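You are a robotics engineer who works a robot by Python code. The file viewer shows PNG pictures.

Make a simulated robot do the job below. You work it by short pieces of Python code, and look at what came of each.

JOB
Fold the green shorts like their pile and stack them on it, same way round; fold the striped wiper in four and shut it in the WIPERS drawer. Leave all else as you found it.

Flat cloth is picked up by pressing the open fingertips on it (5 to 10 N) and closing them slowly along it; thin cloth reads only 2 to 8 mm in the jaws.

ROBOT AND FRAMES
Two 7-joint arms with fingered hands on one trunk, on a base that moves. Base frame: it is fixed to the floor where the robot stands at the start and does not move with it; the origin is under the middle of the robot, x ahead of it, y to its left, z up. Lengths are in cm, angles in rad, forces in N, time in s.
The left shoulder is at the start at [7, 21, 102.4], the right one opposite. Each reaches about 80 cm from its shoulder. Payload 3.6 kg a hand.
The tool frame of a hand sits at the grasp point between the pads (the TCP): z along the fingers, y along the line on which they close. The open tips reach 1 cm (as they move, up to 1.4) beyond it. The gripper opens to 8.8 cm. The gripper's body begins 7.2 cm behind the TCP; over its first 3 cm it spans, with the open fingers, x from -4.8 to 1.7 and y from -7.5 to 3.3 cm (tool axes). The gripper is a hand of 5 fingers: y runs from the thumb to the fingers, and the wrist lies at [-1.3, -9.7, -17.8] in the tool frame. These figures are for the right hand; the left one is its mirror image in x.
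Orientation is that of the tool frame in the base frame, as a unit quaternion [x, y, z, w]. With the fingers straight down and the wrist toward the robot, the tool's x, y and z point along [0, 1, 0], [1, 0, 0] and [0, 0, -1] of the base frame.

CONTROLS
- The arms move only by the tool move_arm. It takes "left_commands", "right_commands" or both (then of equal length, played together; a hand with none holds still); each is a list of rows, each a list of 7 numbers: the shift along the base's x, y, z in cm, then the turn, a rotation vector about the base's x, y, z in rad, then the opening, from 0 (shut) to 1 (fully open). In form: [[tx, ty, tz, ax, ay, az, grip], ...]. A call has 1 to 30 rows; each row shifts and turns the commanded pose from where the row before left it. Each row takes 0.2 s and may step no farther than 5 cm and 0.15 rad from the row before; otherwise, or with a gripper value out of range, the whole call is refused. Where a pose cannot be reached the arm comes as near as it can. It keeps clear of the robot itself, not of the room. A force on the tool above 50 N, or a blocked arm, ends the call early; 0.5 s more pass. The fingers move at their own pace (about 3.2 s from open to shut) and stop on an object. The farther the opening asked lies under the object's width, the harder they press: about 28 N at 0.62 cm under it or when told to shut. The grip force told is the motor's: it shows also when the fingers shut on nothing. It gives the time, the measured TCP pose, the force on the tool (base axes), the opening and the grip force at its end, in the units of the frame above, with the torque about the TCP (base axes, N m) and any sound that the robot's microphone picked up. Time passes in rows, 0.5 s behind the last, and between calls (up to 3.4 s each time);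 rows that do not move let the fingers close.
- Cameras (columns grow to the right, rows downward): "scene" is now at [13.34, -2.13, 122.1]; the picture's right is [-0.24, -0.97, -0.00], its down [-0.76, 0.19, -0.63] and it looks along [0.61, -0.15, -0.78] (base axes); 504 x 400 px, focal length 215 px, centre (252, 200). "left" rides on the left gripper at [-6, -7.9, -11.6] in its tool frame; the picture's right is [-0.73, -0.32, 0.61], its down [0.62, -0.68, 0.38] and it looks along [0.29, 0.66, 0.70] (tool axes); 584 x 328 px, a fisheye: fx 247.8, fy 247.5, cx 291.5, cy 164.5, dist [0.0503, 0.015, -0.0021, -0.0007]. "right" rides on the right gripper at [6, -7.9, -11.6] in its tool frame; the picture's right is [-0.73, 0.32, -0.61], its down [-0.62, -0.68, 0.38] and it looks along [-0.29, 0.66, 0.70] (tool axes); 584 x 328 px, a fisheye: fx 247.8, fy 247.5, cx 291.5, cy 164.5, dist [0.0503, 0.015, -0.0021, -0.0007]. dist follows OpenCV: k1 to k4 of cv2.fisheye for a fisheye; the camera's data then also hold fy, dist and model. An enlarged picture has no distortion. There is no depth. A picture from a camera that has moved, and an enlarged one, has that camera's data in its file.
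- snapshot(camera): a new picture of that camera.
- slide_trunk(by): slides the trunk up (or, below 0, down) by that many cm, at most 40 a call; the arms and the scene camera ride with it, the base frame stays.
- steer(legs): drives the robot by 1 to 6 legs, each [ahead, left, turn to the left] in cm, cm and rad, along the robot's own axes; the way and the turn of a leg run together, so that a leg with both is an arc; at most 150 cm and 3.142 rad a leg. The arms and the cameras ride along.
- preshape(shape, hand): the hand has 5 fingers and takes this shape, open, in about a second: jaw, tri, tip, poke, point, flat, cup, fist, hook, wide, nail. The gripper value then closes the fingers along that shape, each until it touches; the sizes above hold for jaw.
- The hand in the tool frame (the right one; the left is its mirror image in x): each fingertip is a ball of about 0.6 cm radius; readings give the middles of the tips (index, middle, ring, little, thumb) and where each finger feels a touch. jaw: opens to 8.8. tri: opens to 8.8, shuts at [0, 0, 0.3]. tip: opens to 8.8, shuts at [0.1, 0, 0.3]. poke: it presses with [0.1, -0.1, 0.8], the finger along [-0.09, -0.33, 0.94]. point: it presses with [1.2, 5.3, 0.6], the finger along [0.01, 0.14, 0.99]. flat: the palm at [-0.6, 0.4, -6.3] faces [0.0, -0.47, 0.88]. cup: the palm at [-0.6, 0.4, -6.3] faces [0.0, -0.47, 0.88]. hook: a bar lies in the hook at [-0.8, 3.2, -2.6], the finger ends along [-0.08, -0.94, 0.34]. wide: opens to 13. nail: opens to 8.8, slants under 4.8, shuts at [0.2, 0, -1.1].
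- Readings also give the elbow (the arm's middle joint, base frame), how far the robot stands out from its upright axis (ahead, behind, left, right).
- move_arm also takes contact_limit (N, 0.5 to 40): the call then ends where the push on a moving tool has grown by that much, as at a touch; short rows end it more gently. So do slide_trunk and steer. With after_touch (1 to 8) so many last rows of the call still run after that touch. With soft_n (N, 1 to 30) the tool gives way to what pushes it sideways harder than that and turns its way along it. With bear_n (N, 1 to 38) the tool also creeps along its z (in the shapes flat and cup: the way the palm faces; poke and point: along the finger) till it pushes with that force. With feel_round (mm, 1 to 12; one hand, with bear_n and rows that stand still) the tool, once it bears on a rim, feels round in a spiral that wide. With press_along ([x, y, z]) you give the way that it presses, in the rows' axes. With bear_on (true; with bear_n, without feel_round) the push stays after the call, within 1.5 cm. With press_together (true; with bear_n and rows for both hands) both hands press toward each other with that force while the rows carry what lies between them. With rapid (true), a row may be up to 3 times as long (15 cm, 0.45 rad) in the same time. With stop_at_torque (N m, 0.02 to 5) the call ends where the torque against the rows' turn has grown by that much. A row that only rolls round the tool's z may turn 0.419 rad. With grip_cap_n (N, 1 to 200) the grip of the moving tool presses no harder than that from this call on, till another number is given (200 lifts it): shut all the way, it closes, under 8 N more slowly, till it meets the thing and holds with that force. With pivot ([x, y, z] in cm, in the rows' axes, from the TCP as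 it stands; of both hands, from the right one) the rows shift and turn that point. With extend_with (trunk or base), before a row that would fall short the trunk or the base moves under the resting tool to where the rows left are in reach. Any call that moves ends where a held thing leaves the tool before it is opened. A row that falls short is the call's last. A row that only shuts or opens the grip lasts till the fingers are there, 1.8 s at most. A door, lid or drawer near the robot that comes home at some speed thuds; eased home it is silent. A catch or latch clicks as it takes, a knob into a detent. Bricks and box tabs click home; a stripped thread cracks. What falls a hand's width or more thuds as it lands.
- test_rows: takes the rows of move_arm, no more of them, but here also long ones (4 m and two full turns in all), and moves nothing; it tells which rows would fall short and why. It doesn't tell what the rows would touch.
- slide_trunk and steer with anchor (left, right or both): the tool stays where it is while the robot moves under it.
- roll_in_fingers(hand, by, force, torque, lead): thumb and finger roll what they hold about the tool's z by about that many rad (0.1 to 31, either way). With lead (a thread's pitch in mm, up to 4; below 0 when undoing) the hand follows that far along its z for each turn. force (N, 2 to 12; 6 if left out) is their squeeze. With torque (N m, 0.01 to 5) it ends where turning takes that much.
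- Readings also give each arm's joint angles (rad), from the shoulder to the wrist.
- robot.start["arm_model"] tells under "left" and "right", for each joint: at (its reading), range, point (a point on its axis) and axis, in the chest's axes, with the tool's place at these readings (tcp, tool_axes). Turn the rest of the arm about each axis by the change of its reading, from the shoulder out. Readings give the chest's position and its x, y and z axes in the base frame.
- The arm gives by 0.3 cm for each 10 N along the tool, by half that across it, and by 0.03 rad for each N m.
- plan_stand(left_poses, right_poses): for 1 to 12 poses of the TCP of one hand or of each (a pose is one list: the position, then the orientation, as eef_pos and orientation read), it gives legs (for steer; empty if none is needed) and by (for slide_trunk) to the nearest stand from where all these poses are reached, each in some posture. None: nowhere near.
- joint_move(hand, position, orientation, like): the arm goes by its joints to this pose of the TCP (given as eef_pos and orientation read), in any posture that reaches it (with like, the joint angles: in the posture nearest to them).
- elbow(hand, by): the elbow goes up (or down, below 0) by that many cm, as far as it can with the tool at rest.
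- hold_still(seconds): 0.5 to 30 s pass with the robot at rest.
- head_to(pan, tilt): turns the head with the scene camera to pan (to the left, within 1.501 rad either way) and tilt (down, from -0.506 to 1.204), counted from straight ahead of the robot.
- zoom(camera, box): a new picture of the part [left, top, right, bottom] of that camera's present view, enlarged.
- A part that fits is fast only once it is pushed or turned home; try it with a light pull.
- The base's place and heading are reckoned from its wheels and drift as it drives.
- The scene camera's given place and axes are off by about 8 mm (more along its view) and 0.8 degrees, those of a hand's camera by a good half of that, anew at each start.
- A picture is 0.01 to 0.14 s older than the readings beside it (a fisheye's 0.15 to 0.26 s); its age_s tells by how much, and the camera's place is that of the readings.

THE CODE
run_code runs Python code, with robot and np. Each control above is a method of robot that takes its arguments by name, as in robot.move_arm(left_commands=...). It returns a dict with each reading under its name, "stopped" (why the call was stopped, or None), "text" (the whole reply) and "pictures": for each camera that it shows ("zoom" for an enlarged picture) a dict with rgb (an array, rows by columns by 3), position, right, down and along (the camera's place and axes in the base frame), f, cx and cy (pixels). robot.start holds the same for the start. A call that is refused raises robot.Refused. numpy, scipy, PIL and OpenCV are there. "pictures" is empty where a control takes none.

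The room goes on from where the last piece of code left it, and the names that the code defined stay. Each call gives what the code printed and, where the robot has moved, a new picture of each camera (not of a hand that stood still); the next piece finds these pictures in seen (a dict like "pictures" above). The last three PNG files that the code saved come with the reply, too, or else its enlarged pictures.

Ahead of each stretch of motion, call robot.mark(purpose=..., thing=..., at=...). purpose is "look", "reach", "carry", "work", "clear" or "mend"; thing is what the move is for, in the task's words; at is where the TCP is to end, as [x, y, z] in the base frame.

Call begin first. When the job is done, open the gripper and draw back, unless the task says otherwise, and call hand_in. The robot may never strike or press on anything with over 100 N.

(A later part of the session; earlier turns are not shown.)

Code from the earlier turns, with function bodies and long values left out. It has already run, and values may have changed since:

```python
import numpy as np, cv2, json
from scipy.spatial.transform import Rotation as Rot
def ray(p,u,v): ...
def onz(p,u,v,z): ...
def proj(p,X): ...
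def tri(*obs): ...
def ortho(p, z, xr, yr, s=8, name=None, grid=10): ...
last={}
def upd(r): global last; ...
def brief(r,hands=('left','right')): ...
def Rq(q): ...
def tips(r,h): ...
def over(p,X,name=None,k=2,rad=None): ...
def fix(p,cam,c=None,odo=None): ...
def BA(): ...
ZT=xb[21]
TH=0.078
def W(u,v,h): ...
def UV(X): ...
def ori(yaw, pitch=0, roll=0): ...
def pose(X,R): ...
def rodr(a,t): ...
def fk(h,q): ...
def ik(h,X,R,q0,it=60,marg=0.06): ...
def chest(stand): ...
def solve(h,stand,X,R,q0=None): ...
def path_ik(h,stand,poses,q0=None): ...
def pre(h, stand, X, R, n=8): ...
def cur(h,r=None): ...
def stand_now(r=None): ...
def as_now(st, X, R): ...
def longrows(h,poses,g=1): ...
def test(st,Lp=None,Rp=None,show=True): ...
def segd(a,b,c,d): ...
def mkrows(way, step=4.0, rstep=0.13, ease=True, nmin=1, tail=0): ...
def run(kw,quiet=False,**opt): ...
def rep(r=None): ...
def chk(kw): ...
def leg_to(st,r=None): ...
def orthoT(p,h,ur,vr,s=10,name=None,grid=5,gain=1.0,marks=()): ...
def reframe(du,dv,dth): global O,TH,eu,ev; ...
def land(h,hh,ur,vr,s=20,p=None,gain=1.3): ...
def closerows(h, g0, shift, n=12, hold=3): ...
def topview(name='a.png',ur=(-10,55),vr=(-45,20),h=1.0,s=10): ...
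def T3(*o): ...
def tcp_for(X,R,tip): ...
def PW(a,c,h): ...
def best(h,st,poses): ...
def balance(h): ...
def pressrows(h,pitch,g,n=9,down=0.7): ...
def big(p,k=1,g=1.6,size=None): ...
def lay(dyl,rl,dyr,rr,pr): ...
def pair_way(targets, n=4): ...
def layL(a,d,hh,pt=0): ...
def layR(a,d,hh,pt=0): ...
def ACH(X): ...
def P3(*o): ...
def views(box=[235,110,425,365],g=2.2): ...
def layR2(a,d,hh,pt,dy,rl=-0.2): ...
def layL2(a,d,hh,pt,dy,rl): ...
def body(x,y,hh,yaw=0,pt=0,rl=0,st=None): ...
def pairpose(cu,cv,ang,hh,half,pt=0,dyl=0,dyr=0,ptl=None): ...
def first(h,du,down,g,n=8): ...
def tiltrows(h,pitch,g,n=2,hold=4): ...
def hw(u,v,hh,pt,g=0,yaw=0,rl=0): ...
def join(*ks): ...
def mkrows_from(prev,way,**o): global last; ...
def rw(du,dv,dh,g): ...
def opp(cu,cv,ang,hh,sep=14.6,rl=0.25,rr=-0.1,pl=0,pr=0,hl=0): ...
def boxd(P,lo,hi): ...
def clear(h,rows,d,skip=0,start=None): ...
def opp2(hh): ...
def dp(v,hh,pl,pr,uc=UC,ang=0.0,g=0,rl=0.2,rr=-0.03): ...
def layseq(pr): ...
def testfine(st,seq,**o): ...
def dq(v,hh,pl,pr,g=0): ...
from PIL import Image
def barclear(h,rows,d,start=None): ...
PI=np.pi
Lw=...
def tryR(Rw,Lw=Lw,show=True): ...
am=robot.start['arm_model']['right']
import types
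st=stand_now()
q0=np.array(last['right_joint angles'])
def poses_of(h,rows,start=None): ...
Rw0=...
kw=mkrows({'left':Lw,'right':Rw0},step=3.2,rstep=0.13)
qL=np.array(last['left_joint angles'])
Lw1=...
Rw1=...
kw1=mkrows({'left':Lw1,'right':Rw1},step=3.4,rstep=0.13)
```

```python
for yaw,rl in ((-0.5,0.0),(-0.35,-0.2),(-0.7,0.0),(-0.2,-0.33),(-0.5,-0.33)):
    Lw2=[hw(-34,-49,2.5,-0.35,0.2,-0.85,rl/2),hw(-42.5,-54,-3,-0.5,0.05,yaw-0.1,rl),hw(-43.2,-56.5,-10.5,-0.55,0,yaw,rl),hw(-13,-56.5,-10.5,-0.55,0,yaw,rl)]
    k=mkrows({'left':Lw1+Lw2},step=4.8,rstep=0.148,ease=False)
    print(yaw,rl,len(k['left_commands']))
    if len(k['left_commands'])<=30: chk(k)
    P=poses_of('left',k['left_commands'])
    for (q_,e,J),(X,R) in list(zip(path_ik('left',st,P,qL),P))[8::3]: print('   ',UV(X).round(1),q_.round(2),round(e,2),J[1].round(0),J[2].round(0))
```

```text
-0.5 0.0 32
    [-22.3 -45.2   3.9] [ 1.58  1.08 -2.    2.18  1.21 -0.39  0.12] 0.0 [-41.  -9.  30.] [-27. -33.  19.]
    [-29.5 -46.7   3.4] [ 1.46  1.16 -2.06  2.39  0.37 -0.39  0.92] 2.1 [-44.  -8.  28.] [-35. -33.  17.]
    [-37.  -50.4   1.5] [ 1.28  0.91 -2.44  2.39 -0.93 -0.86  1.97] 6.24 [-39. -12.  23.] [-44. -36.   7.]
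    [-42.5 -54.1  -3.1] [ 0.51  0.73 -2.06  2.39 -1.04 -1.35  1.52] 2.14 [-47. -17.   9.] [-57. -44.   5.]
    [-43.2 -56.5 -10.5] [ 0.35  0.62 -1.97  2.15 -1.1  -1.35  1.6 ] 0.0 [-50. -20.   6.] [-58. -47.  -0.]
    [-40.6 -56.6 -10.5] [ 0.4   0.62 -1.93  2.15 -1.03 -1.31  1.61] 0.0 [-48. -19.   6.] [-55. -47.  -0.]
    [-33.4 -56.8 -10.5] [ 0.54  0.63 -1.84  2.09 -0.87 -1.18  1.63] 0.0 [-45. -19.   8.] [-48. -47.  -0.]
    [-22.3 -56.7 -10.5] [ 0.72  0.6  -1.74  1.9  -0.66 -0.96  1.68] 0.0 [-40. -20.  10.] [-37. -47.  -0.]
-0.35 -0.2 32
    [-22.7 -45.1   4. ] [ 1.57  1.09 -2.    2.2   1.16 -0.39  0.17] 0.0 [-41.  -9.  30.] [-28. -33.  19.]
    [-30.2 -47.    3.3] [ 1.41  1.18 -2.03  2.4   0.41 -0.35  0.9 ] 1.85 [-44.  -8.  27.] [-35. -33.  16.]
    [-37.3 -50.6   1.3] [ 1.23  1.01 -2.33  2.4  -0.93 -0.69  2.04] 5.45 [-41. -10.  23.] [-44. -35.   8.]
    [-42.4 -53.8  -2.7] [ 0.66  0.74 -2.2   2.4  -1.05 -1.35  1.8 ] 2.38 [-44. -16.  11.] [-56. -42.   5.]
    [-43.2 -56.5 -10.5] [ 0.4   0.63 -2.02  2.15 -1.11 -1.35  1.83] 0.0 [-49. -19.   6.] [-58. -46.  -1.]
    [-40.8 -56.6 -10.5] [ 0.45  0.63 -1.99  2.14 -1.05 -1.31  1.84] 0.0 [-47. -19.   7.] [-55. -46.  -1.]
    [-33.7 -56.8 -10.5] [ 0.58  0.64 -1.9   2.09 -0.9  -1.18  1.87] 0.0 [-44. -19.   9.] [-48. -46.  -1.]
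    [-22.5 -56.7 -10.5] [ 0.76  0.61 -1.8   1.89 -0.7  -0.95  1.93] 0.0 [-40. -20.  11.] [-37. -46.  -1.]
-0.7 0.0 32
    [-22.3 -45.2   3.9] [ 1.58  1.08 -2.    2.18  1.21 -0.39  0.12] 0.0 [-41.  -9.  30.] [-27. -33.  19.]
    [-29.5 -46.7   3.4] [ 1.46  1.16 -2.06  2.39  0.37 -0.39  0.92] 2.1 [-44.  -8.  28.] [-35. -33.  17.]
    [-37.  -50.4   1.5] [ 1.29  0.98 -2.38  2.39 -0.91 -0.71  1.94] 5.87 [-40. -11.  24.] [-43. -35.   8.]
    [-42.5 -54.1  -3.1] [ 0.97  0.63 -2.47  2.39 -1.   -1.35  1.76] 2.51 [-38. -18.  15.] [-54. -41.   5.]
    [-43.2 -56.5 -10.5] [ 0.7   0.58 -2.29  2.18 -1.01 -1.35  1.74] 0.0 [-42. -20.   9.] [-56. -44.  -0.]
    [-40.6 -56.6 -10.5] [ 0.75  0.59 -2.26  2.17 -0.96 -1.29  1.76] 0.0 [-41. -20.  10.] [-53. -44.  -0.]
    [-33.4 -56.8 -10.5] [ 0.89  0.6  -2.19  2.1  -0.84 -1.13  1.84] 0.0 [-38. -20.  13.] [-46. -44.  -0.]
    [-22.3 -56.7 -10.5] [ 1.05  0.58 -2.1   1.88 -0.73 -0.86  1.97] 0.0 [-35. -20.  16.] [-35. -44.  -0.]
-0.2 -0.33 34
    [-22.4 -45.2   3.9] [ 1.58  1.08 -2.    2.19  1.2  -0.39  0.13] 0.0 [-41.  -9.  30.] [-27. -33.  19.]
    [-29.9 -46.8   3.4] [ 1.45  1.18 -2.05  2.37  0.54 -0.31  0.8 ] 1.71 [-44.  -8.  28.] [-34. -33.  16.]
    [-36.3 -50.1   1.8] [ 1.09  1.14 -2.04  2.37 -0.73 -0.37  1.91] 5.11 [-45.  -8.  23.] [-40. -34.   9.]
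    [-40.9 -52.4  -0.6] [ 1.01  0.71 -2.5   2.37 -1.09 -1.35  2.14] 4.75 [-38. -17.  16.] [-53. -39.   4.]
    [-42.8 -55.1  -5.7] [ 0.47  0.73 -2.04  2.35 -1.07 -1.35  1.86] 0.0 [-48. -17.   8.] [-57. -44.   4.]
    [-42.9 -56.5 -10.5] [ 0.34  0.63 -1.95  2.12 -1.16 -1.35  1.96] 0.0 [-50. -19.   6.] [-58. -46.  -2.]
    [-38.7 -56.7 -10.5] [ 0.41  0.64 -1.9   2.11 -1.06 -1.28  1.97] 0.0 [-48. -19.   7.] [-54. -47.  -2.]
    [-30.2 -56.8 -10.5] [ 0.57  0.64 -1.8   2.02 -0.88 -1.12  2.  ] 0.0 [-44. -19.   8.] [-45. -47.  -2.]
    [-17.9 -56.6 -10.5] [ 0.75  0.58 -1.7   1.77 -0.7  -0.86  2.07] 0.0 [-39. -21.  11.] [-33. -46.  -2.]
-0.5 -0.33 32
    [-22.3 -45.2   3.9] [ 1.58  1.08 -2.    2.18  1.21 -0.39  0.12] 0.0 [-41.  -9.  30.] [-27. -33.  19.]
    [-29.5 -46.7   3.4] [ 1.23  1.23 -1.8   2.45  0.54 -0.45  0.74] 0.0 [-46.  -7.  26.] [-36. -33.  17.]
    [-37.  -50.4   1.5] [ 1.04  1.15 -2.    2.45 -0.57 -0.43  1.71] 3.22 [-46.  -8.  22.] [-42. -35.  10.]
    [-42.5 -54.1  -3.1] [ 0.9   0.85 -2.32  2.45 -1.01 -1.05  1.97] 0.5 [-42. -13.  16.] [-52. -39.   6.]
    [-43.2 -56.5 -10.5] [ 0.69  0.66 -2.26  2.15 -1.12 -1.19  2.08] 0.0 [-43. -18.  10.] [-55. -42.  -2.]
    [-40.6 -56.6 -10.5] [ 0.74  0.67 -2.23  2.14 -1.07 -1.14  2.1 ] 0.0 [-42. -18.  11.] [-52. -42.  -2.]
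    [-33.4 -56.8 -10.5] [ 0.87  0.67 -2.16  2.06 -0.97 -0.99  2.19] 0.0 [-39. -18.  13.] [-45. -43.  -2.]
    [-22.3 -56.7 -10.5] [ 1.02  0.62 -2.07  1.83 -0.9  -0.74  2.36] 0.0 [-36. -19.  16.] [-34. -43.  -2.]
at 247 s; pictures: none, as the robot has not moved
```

```python
print(last['trunk travel left (down, up)'], last['stands out'])
for up in (0,6,10,13):
    st2=(st[0],st[1],st[2],st[3]+up)
    print('up',up)
    for h,q,ways in (('left',qL,[hw(-13.7,-49.8,-10.8+up,0,0,-PI/2,0.2),hw(-15.0,-48.5,max(0.5,-10.8+up),-0.05,0.44,-PI/2+0.1,0.15),hw(-19,-47,2,-0.15,0.4,-1.25,0.05),hw(-26,-48,1.5,-0.25,0.33,-1.0,-0.05),hw(-34,-50,0.5,-0.35,0.2,-0.8,-0.15),hw(-39,-52,-0.5,-0.45,0.2,-0.7,-0.2),hw(-42.5,-54,-4,-0.5,0.05,-0.55,-0.25),hw(-43.2,-56.5,-10.5,-0.55,0,-0.45,-0.3),hw(-28,-56.5,-10.5,-0.55,0,-0.45,-0.3),hw(-13,-56.5,-10.5,-0.55,0,-0.45,-0.3)]),):
        for (q_,e,J),w in zip(path_ik(h,st2,[w[:2] for w in ways],q),ways): print('   ',UV(w[0]).round(1),q_.round(2),round(e,2),J[1].round(0),J[2].round(0))
```

```text
[-66.2, 27.8] [55.0, 27.0, 43.0, 35.0]
up 0
    [-13.7 -49.8 -10.8] [ 1.25  0.58 -1.89  1.46  1.79 -0.46 -1.  ] 0.0 [-32. -21.  22.] [-16. -40.   7.]
    [-15.  -48.5   0.5] [ 1.51  0.75 -1.91  1.76  1.76 -0.53 -0.69] 0.0 [-34. -16.  29.] [-17. -38.  18.]
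    [-19. -47.   2.] [ 1.58  0.91 -2.01  1.99  1.54 -0.38 -0.26] 0.0 [-37. -13.  30.] [-23. -35.  18.]
    [-26.  -48.    1.5] [ 1.32  1.08 -1.87  2.29  0.65 -0.44  0.65] 0.0 [-42.  -9.  26.] [-32. -35.  16.]
    [-34.  -50.    0.5] [ 0.96  1.12 -1.79  2.29 -0.14 -0.26  1.34] 5.01 [-45.  -9.  21.] [-37. -34.   9.]
    [-39.  -52.   -0.5] [ 0.06  1.05 -1.18  2.29 -1.   -0.27  1.75] 6.02 [-56. -10.  13.] [-46. -36.   3.]
    [-42.5 -54.   -4. ] [ 0.03  0.93 -1.46  2.29 -1.23 -0.7   1.78] 3.44 [-57. -12.  10.] [-54. -40.   2.]
    [-43.2 -56.5 -10.5] [-0.02  0.79 -1.48  2.16 -1.24 -0.77  1.78] 0.0 [-58. -15.   7.] [-56. -43.  -1.]
    [-28.  -56.5 -10.5] [ 0.3   0.72 -1.34  1.98 -0.81 -0.57  1.7 ] 0.0 [-50. -17.   7.] [-40. -43.  -1.]
    [-13.  -56.5 -10.5] [ 0.6   0.56 -1.31  1.57 -0.57 -0.3   1.71] 0.0 [-42. -21.   9.] [-25. -43.  -1.]
up 6
    [-13.7 -49.8  -4.8] [ 1.25  0.58 -1.89  1.46  1.79 -0.46 -1.  ] 0.0 [-32. -21.  28.] [-16. -40.  13.]
    [-15.  -48.5   0.5] [ 1.38  0.7  -1.92  1.66  1.75 -0.45 -0.78] 0.0 [-33. -17.  31.] [-17. -38.  18.]
    [-19. -47.   2.] [ 1.45  0.85 -2.05  1.88  1.48 -0.27 -0.3 ] 0.0 [-36. -14.  33.] [-23. -35.  18.]
    [-26.  -48.    1.5] [ 1.1   1.02 -1.8   2.16  0.48 -0.37  0.68] 0.0 [-42. -10.  28.] [-32. -35.  16.]
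    [-34.  -50.    0.5] [ 0.48  1.07 -1.44  2.35 -0.13 -0.51  1.07] 0.0 [-49. -10.  22.] [-42. -36.  14.]
    [-39.  -52.   -0.5] [ 0.09  1.01 -1.29  2.37 -0.61 -0.53  1.3 ] 0.0 [-55. -11.  19.] [-48. -38.  11.]
    [-42.5 -54.   -4. ] [-0.22  0.86 -1.18  2.23 -1.05 -0.54  1.54] 0.0 [-61. -14.  15.] [-54. -41.   6.]
    [-43.2 -56.5 -10.5] [-0.34  0.64 -1.08  1.91 -1.57 -0.46  1.98] 0.0 [-65. -19.  12.] [-56. -43.  -1.]
    [-28.  -56.5 -10.5] [-0.    0.55 -1.    1.75 -1.03 -0.27  1.68] 0.0 [-56. -21.  10.] [-40. -43.  -1.]
    [-13.  -56.5 -10.5] [ 0.38  0.4  -1.02  1.32 -0.82 -0.07  1.68] 0.0 [-46. -26.  10.] [-25. -43.  -1.]
up 10
    [-13.7 -49.8  -0.8] [ 1.25  0.58 -1.89  1.46  1.79 -0.46 -1.  ] 0.0 [-32. -21.  32.] [-16. -40.  17.]
    [-15.  -48.5   0.5] [ 1.28  0.66 -1.91  1.56  1.78 -0.41 -0.88] 0.0 [-33. -18.  33.] [-17. -38.  18.]
    [-19. -47.   2.] [ 1.36  0.8  -2.07  1.79  1.5  -0.2  -0.37] 0.01 [-35. -15.  35.] [-23. -35.  18.]
    [-26.  -48.    1.5] [ 0.93  0.98 -1.72  2.05  0.43 -0.32  0.63] 0.0 [-42. -11.  29.] [-32. -35.  16.]
    [-34.  -50.    0.5] [ 0.28  1.01 -1.29  2.22 -0.14 -0.42  0.97] 0.0 [-52. -11.  23.] [-42. -36.  14.]
    [-39.  -52.   -0.5] [-0.15  0.91 -1.05  2.22 -0.59 -0.37  1.16] 0.0 [-59. -13.  20.] [-48. -38.  11.]
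    [-42.5 -54.   -4. ] [-0.53  0.64 -0.78  2.08 -1.05 -0.21  1.36] 0.0 [-69. -18.  18.] [-54. -41.   6.]
    [-43.2 -56.5 -10.5] [-0.76  0.04 -0.29  1.73 -1.22  0.39  1.13] 0.0 [-77. -35.  17.] [-56. -43.  -1.]
    [-28.  -56.5 -10.5] [-0.23  0.28 -0.61  1.57 -1.41  0.08  1.75] 0.0 [-62. -28.  11.] [-40. -43.  -1.]
    [-13.  -56.5 -10.5] [ 0.19  0.13 -0.54  1.11 -1.35  0.25  1.75] 0.01 [-50. -33.  11.] [-25. -43.  -1.]
up 13
    [-13.7 -49.8   2.2] [ 1.25  0.58 -1.89  1.46  1.79 -0.46 -1.  ] 0.0 [-32. -21.  35.] [-16. -40.  20.]
    [-15.  -48.5   2.2] [ 1.24  0.65 -1.9   1.52  1.79 -0.4  -0.92] 0.0 [-33. -19.  35.] [-17. -38.  19.]
    [-19. -47.   2.] [ 1.29  0.76 -2.05  1.71  1.59 -0.16 -0.5 ] 0.01 [-35. -16.  36.] [-23. -35.  18.]
    [-26.  -48.    1.5] [ 0.74  0.95 -1.56  1.96  0.53 -0.3   0.43] 0.01 [-44. -12.  29.] [-32. -35.  16.]
    [-34.  -50.    0.5] [ 0.09  0.93 -1.11  2.11 -0.02 -0.35  0.74] 0.0 [-55. -12.  24.] [-42. -36.  14.]
    [-39.  -52.   -0.5] [-0.32  0.79 -0.86  2.11 -0.37 -0.23  0.84] 0.0 [-63. -15.  21.] [-48. -38.  11.]
    [-42.5 -54.   -4. ] [-0.62  0.49 -0.62  1.95 -0.63 -0.02  0.85] 0.0 [-72. -22.  20.] [-54. -41.   6.]
    [-43.2 -56.5 -10.5] [-0.66  0.14 -0.41  1.58 -0.74  0.33  0.74] 0.0 [-74. -32.  18.] [-56. -43.  -1.]
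    [-28.  -56.5 -10.5] [-0.2   0.24 -0.6   1.41 -0.7   0.15  1.01] 0.0 [-61. -30.  14.] [-40. -43.  -1.]
    [-13.  -56.5 -10.5] [ 0.27  0.13 -0.68  0.91 -0.63  0.26  1.12] 0.0 [-47. -33.  15.] [-25. -43.  -1.]
at 247 s; pictures: none, as the robot has not moved
```

```python
up=[[0,0,1,0,0,0,0.44]]*11
print(clear('left',up,27.5),clear('right',up,27.5))
X,R=cur('right')
robot.mark(purpose='clear',thing='striped wiper',at=[float(X[0]),float(X[1]),float(X[2]+10.5)])
r=upd(robot.slide_trunk(by=10.5));rep()
z=robot.zoom(camera='scene',box=[205,225,305,305])['pictures']['zoom']
Image.fromarray(big(z,2,1.6)).save('/tmp/z1.png')
z2=robot.zoom(camera='left',box=[200,20,500,320])['pictures']['zoom']
Image.fromarray(big(z2,2,1.3)).save('/tmp/z2.png')
z3=robot.zoom(camera='right',box=[160,140,440,328])['pictures']['zoom']
Image.fromarray(big(z3,2,1.5)).save('/tmp/z3.png')
```

```text
[2.3 2.3 1.8 1.5 1.5 1.5 1.5 1.7 1.9 1.9 2.3] [2.6 2.6 2.6 2.6 2.7 3.1 3.7 4.4 4.9 5.1 5.4]
t 248.6 stopped None stand [-64.52 -56.29   0.   123.06]
   left uvh [-13.62 -49.78  -0.43] F [-1.0, 0.1, 0.3] open 3.81 gf 0.1 elbow [-32. -21.  33.]
   right uvh [-27.28 -49.82  -0.42] F [0.0, 0.2, -0.5] open 3.78 gf 0.0 elbow [-34. -85.  23.]
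at 249 s; pictures: scene, right, left, z1.png, z2.png, z3.png
```

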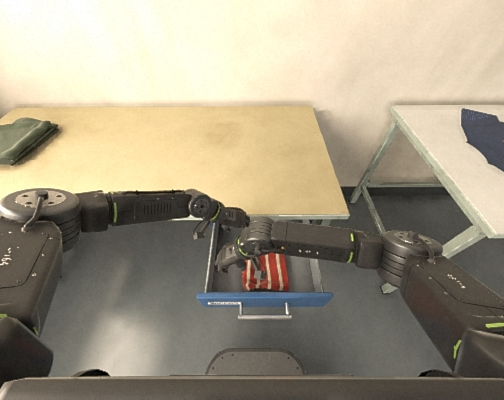

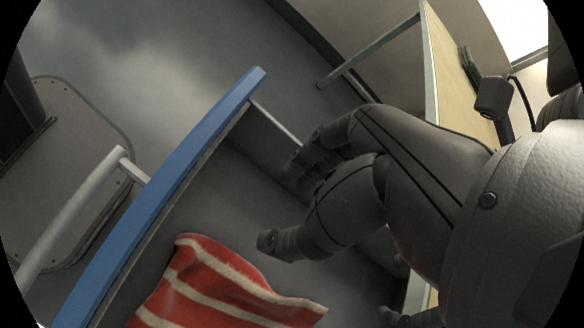

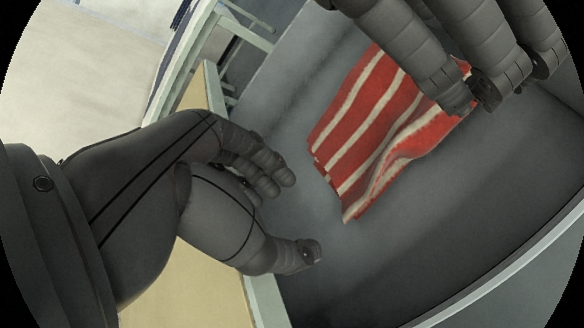

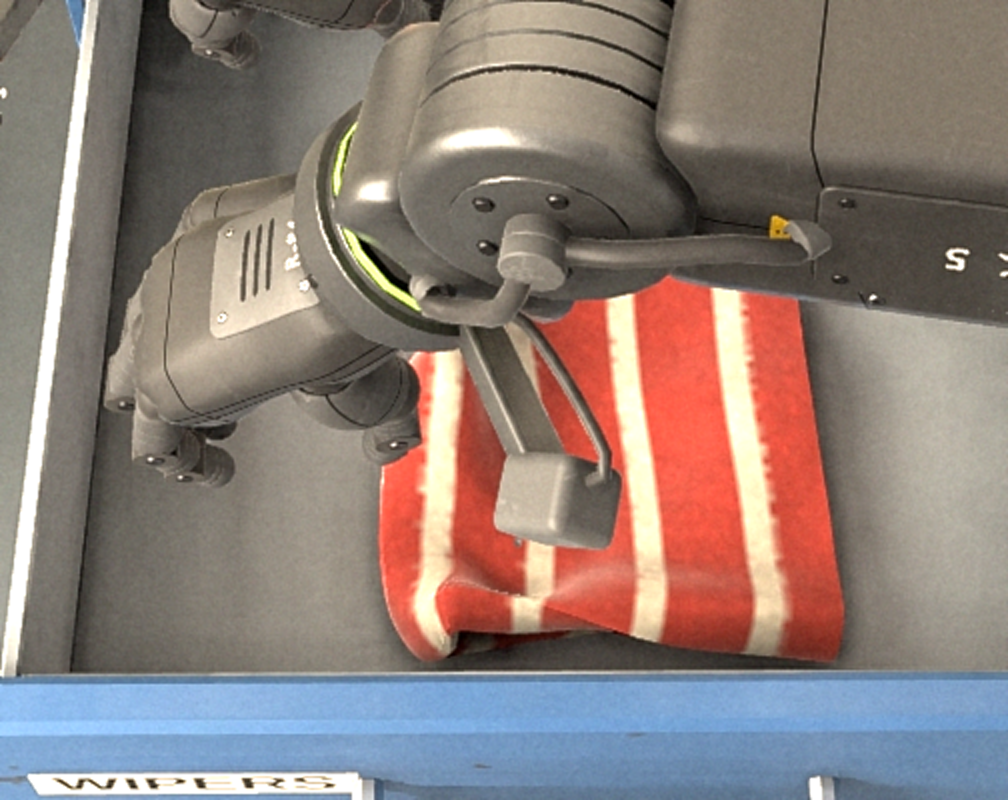

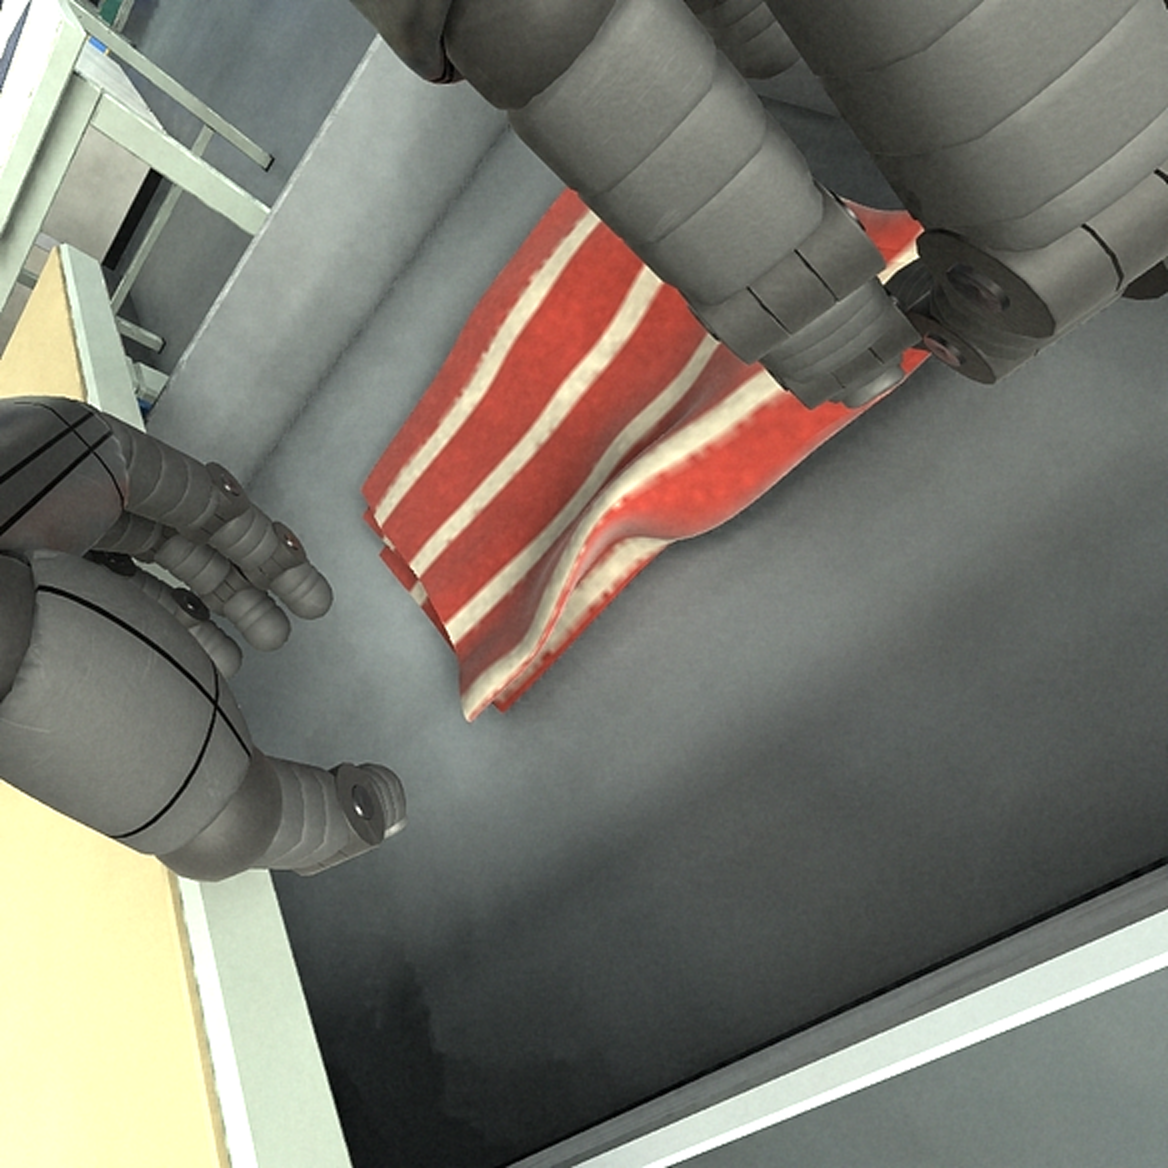

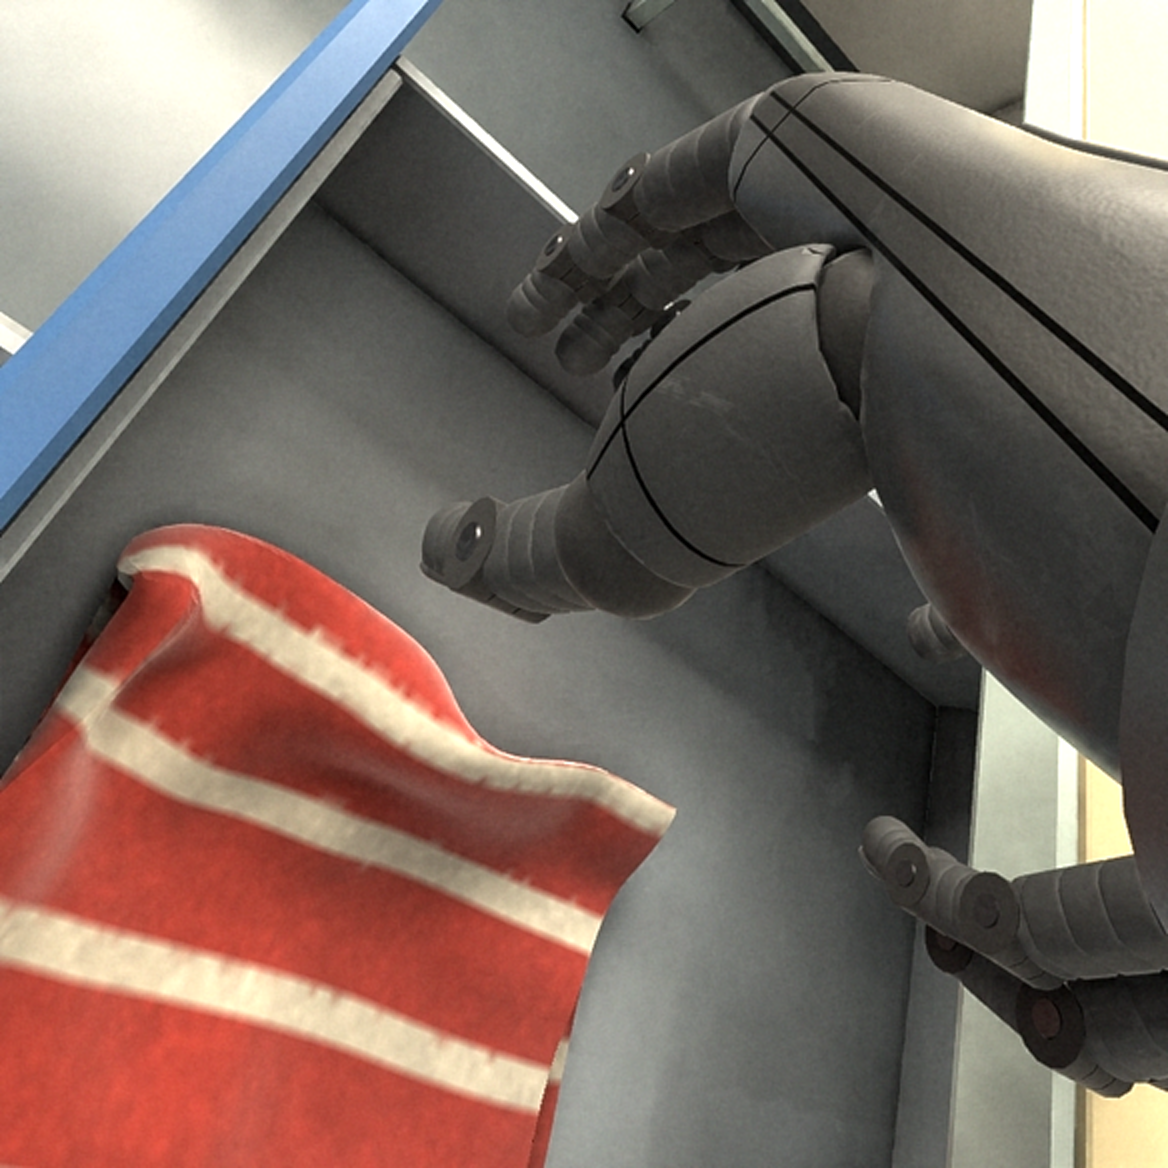

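```python
print(z2['rgb'].shape,z3['rgb'].shape,z['rgb'].shape)
ZL,ZR,ZS=fix(z2,'left'),fix(z3,'right'),fix(z,'scene')
def tt(*a): 
    print(T3(*[(p,x/2,y/2) for p,x,y in a]))
print('far-left tip');tt((ZL,468,720),(ZR,675,810))
print('stripe2 far end');tt((ZL,452,637),(ZR,598,937))
print('stripe3 far end');tt((ZL,417,570),(ZR,543,1090))
print('ridge kink');tt((ZL,580,530),(ZR,500,765))
print('pleat tip');tt((ZS,445,580),(ZR,198,590))
print('near-left corner');tt((ZS,440,657),(ZR,120,572))
for nm,p,x,y,hh in (('far right',ZL,363,490,-12.5),('2nd',ZL,365,517,-12.7),('3rd',ZL,380,555,-12.9),('far-left bottom',ZL,503,712,-13),('near right',ZS,838,660,-12.3)):
    print(nm,UV(onz(p,x/2,y/2,ZT+hh)).round(1))
```

```text
(584, 584, 3) (584, 584, 3) (400, 504, 3)
far-left tip
(array([-10.9, -52.1, -10.7]), [0.01, 0.01])
stripe2 far end
(array([-11.2, -56.1, -12.2]), [0.09, 0.09])
stripe3 far end
(array([-11.4, -59.9, -12.4]), [0.06, 0.06])
ridge kink
(array([-18.4, -53.8,  -9.6]), [0.16, 0.16])
pleat tip
(array([-28.7, -54.1,  -8.2]), [0.15, 0.15])
near-left corner
(array([-29.3, -53.9, -15. ]), [0.04, 0.04])
far right [-11.1 -66.1 -12.5]
2nd [-10.4 -64.9 -12.7]
3rd [ -9.9 -62.6 -12.9]
far-left bottom [-11.1 -52.6 -13. ]
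near right [-30.2 -67.2 -12.3]
at 249 s; pictures: none, as the robot has not moved
```

```python
st=stand_now();q0=np.array(last['right_joint angles']);qL=np.array(last['left_joint angles'])
Rw1=[hw(-27.5,-54,3.5,-0.05,0.5,PI/2-0.02,0.0),hw(-28,-67,9,-0.25,0.65,1.45,0.05),hw(-29,-82,12,-0.4,0.85,1.3,0.05)]
kw=mkrows({'right':Rw1},step=4.2,rstep=0.13)
ok=chk(kw);print(clear('right',kw['right_commands'],27.5))
P=poses_of('right',kw['right_commands'])
for (q_,e,J),(X,R) in list(zip(path_ik('right',st,P,q0),P))[1::2]: print(UV(X).round(1),q_.round(2),round(e,2),J[1].round(0),J[2].round(0))
```

```text
10 rows: every row is in reach
[ 5.8  7.6  9.  10.1 11.1 11.9 12.6 13.2 14.  14.7]
[-27.5 -54.1   3.6] [ 0.87  0.59 -1.44  1.9  -1.97  0.84  2.79] 0.0 [-37. -92.  24.] [-26. -65.  21.]
[-27.8 -61.1   7. ] [ 0.85  0.88 -1.36  2.05 -1.73  0.73  2.61] 0.0 [-41. -99.  28.] [-27. -74.  23.]
[-28.1 -68.6   9.4] [ 0.77  1.15 -1.26  2.09 -1.33  0.66  2.24] 0.0 [ -47. -104.   31.] [-28. -83.  24.]
[-28.6 -76.2  11.2] [ 0.63  1.39 -1.14  2.07 -0.89  0.66  1.81] 0.0 [ -52. -107.   36.] [-30. -91.  25.]
[-29. -82.  12.] [ 0.53  1.53 -1.09  1.98 -0.54  0.73  1.46] 0.0 [ -55. -108.   39.] [-31. -98.  25.]
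at 249 s; pictures: scene
```

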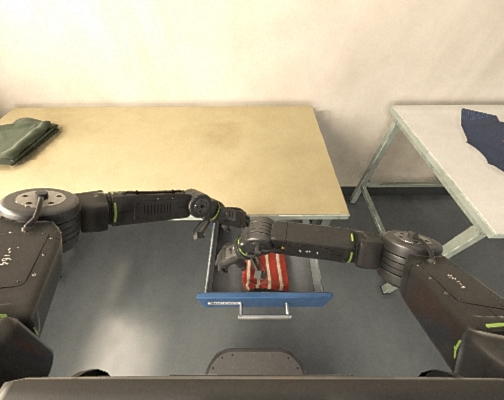

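```python
robot.mark(purpose='clear',thing='striped wiper',at=[float(x) for x in Rw1[-1][0]])
r=run(kw)
z=robot.zoom(camera='scene',box=[222,222,312,300])['pictures']['zoom']
Image.fromarray(big(z,2,1.3)).save('/tmp/z1.png')
z2=robot.zoom(camera='left',box=[280,20,500,240])['pictures']['zoom']
Image.fromarray(big(z2,2,1.3)).save('/tmp/z2.png')
pr=robot.snapshot(camera='right')['pictures']['right']
Image.fromarray(big(pr,2,1.2)).save('/tmp/z3.png')
```

```text
t 251.9 stopped None stand [-64.52 -56.29   0.   123.11]
   left uvh [-13.62 -49.92  -0.33] F [-1.6, 0.6, 0.1] open 3.81 gf 0.0 elbow [-32. -21.  33.]
   right uvh [-29.04 -81.99  12.07] F [-0.4, -1.3, 0.6] open 7.74 gf 0.1 elbow [ -55. -108.   39.]
    right joints allow a turn about the tool's z of [1.571, -3.84]
at 252 s; pictures: scene, right, z1.png, z2.png, z3.png
```

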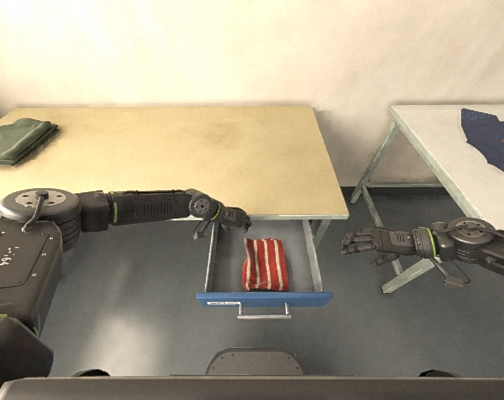

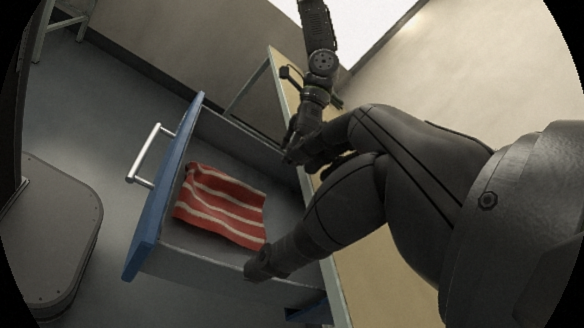

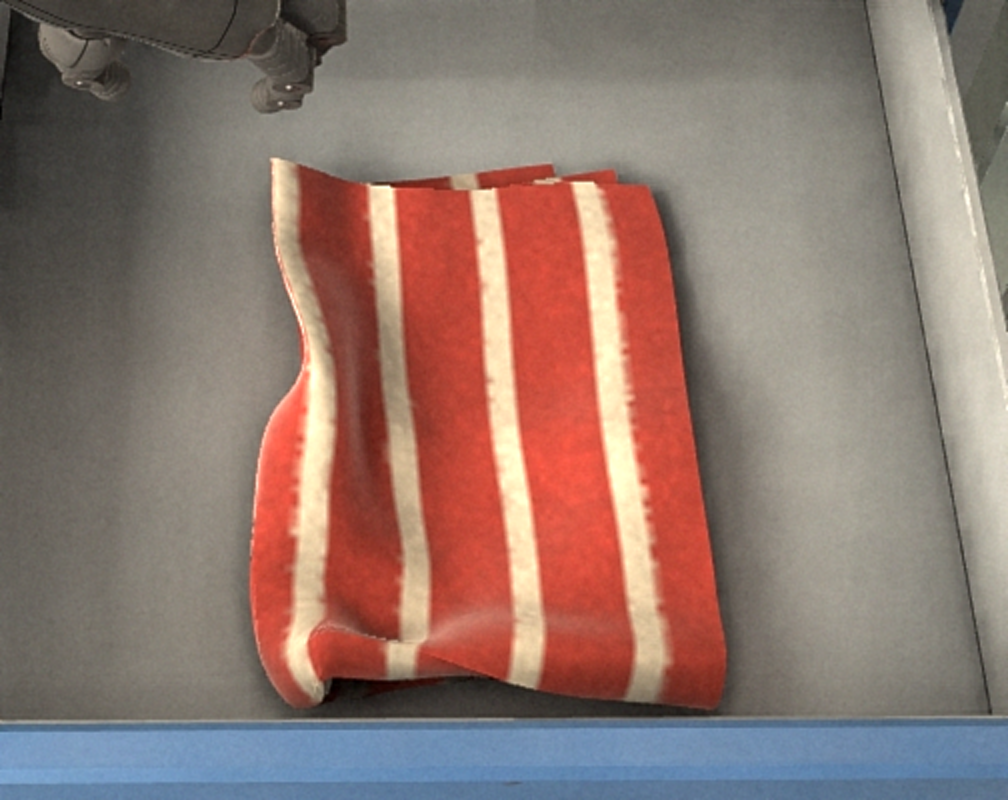

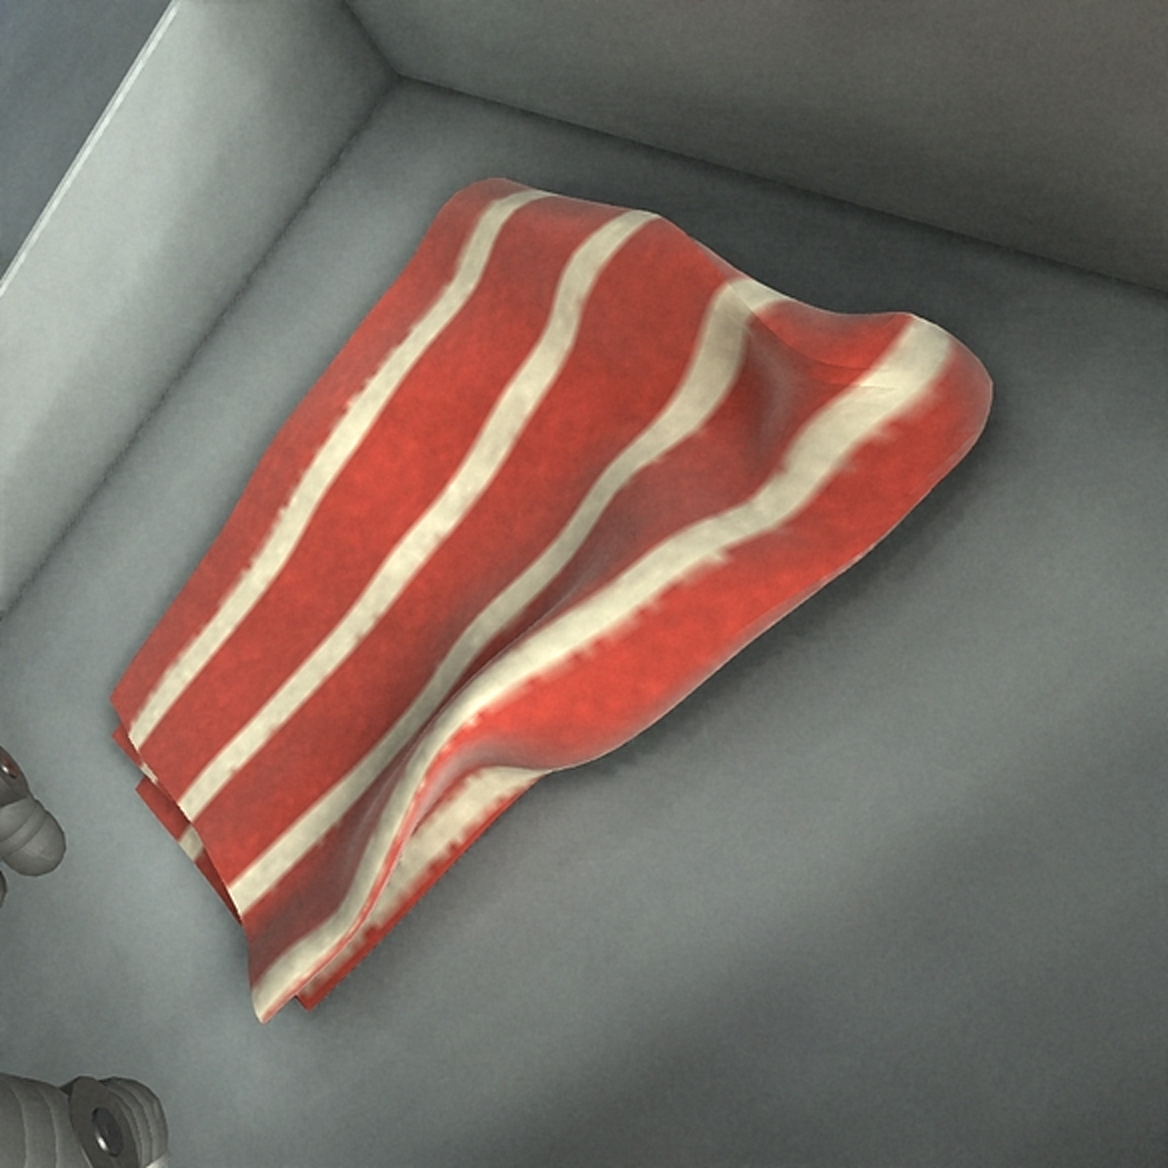

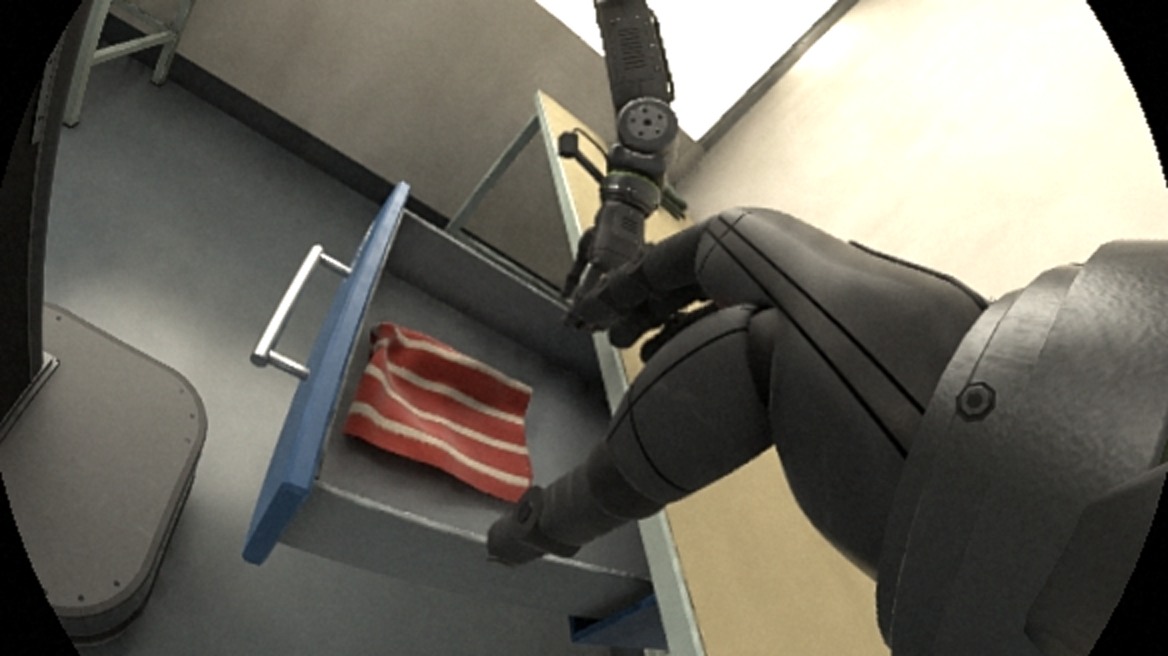

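```python
z3=robot.zoom(camera='right',box=[165,150,280,265])['pictures']['zoom']
Image.fromarray(big(z3,2,1.5)).save('/tmp/z3.png')
ZL,ZR,ZS=fix(z2,'left'),fix(z3,'right'),fix(z,'scene')
print('far-left tip');tt((ZL,263,1022),(ZS,272,158))
print('far-right');tt((ZL,110,695),(ZS,648,185))
print('2nd corner');tt((ZL,112,735),(ZS,612,170))
print('3rd corner');tt((ZL,136,789),(ZS,552,165))
print('kink');tt((ZL,460,720),(ZS,312,372))
print('pleat tip');tt((ZL,890,385),(ZS,310,632))
print('pleat stripe2');tt((ZL,735,300),(ZS,410,641))
print('pleat end');tt((ZL,640,213),(ZS,525,672))
```

```text
far-left tip
(array([-10.8, -52.2, -11. ]), [0.01, 0.01])
far-right
(array([-11.1, -66.4, -12.7]), [0.01, 0.01])
2nd corner
(array([-10.3, -65.2, -12.9]), [0.06, 0.06])
3rd corner
(array([ -9.8, -62.9, -13.3]), [0.06, 0.06])
kink
(array([-19.6, -53.9,  -9.9]), [0.17, 0.17])
pleat tip
(array([-28.5, -53.7, -10.6]), [0.28, 0.28])
pleat stripe2
(array([-28.8, -57.1, -10.2]), [0.09, 0.09])
pleat end
(array([-29.7, -60.7, -10.3]), [0.07, 0.07])
at 252 s; pictures: z3.png
```

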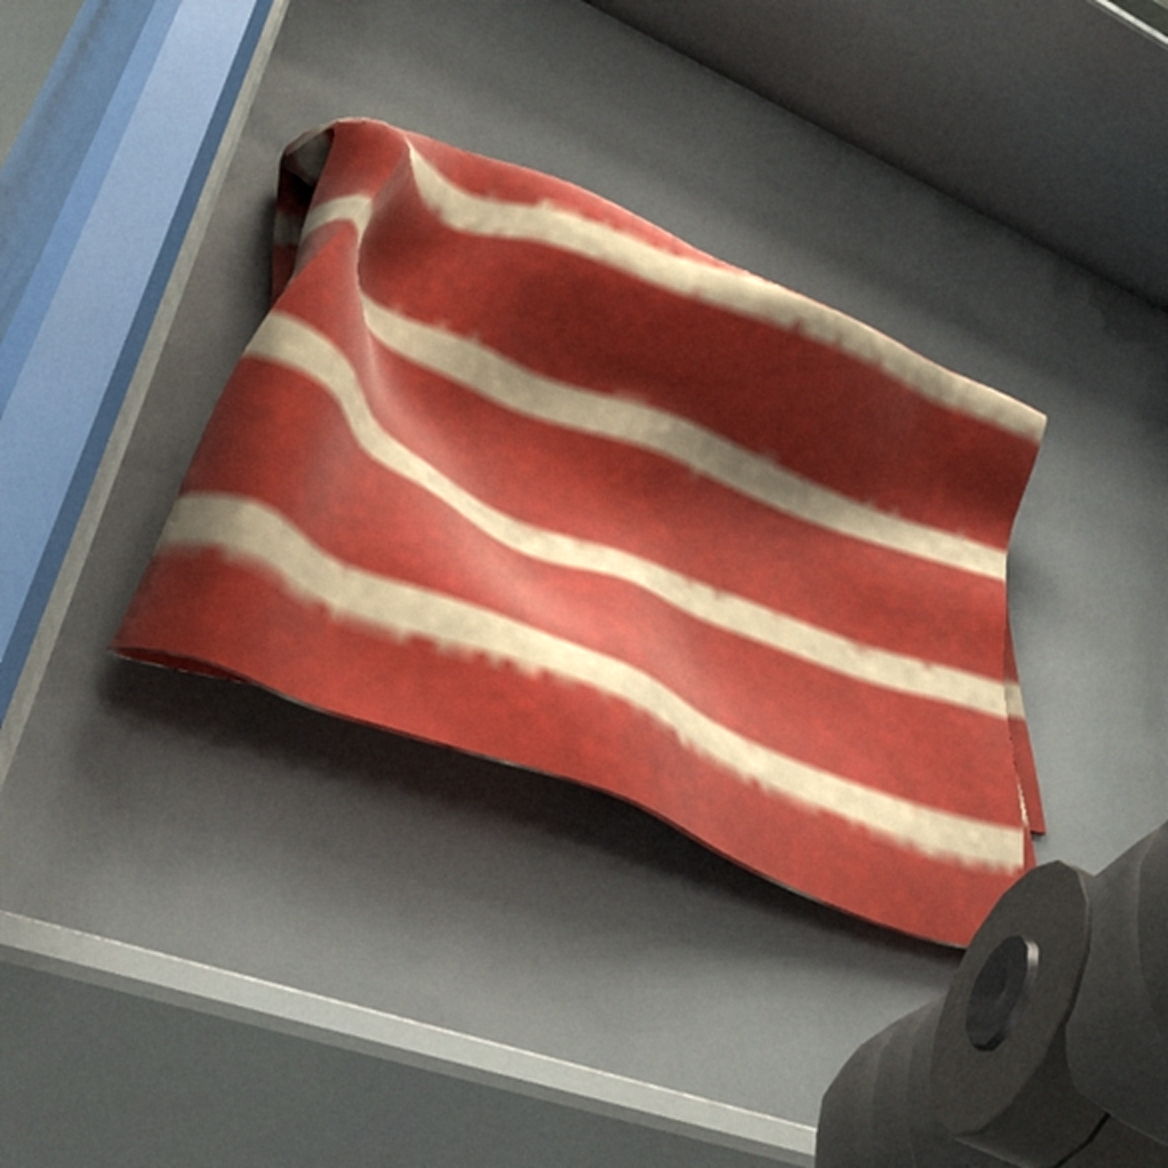

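```python
import os,glob
print(sorted(glob.glob('/tmp/*.png')+glob.glob('*.png'),key=os.path.getmtime)[-60:])
pics=[k for k,v in globals().items() if isinstance(v,dict) and 'rgb' in v]
print([(k,globals()[k]['rgb'].shape) for k in pics])
p=robot.start['pictures']['scene']
Image.fromarray(big(p,3,1.1)).save('/tmp/z1.png')
```

```text
['o1.png', 'o2.png', 'c.png', 'b.png', 'a.png', '/tmp/c_scene.png', '/tmp/c_left.png', '/tmp/c_right.png', '/tmp/z1.png', '/tmp/z2.png', '/tmp/z3.png']
[('z2', (584, 584, 3)), ('z3', (584, 584, 3)), ('sc0', (400, 504, 3)), ('L0', (328, 584, 3)), ('R0', (328, 584, 3)), ('Z2', (400, 504, 3)), ('sc1', (400, 504, 3)), ('z', (400, 504, 3)), ('sc2', (400, 504, 3)), ('L2', (328, 584, 3)), ('sc3', (400, 504, 3)), ('L3', (328, 584, 3)), ('R3', (328, 584, 3)), ('zp', (400, 504, 3)), ('zs', (400, 504, 3)), ('zl', (584, 584, 3)), ('zfl', (400, 504, 3)), ('zfr', (400, 504, 3)), ('p', (400, 504, 3)), ('zc', (400, 504, 3)), ('scf', (400, 504, 3)), ('Lp', (328, 584, 3)), ('Rp', (328, 584, 3)), ('L4', (328, 584, 3)), ('R4', (328, 584, 3)), ('Rf', (328, 584, 3)), ('sc5', (400, 504, 3)), ('L5', (328, 584, 3)), ('R5', (328, 584, 3)), ('za', (584, 584, 3)), ('zb', (584, 584, 3)), ('fa', (584, 584, 3)), ('fb', (584, 584, 3)), ('fc', (400, 504, 3)), ('za2', (584, 584, 3)), ('zc2', (400, 504, 3)), ('sw', (400, 504, 3)), ('zd', (400, 504, 3)), ('ze', (584, 584, 3)), ('zf', (400, 504, 3)), ('s6', (400, 504, 3)), ('L6', (328, 584, 3)), ('R6', (328, 584, 3)), ('zp2', (400, 504, 3)), ('s7', (400, 504, 3)), ('L7', (328, 584, 3)), ('R7', (328, 584, 3)), ('fz', (400, 504, 3)), ('s8', (400, 504, 3)), ('L8', (328, 584, 3)), ('R8', (328, 584, 3)), ('sz', (400, 504, 3)), ('Lz', (328, 584, 3)), ('Rz', (328, 584, 3)), ('sW', (400, 504, 3)), ('LW', (328, 584, 3)), ('RW', (328, 584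, 3)), ('zh', (400, 504, 3)), ('zl2', (584, 584, 3)), ('fh', (400, 504, 3)), ('fl', (584, 584, 3)), ('Lf', (328, 584, 3)), ('fd', (400, 504, 3)), ('sf', (400, 504, 3)), ('pr', (328, 584, 3)), ('ZL', (584, 584, 3)), ('ZR', (584, 584, 3)), ('ZS', (400, 504, 3))]
at 252 s; pictures: z1.png
```

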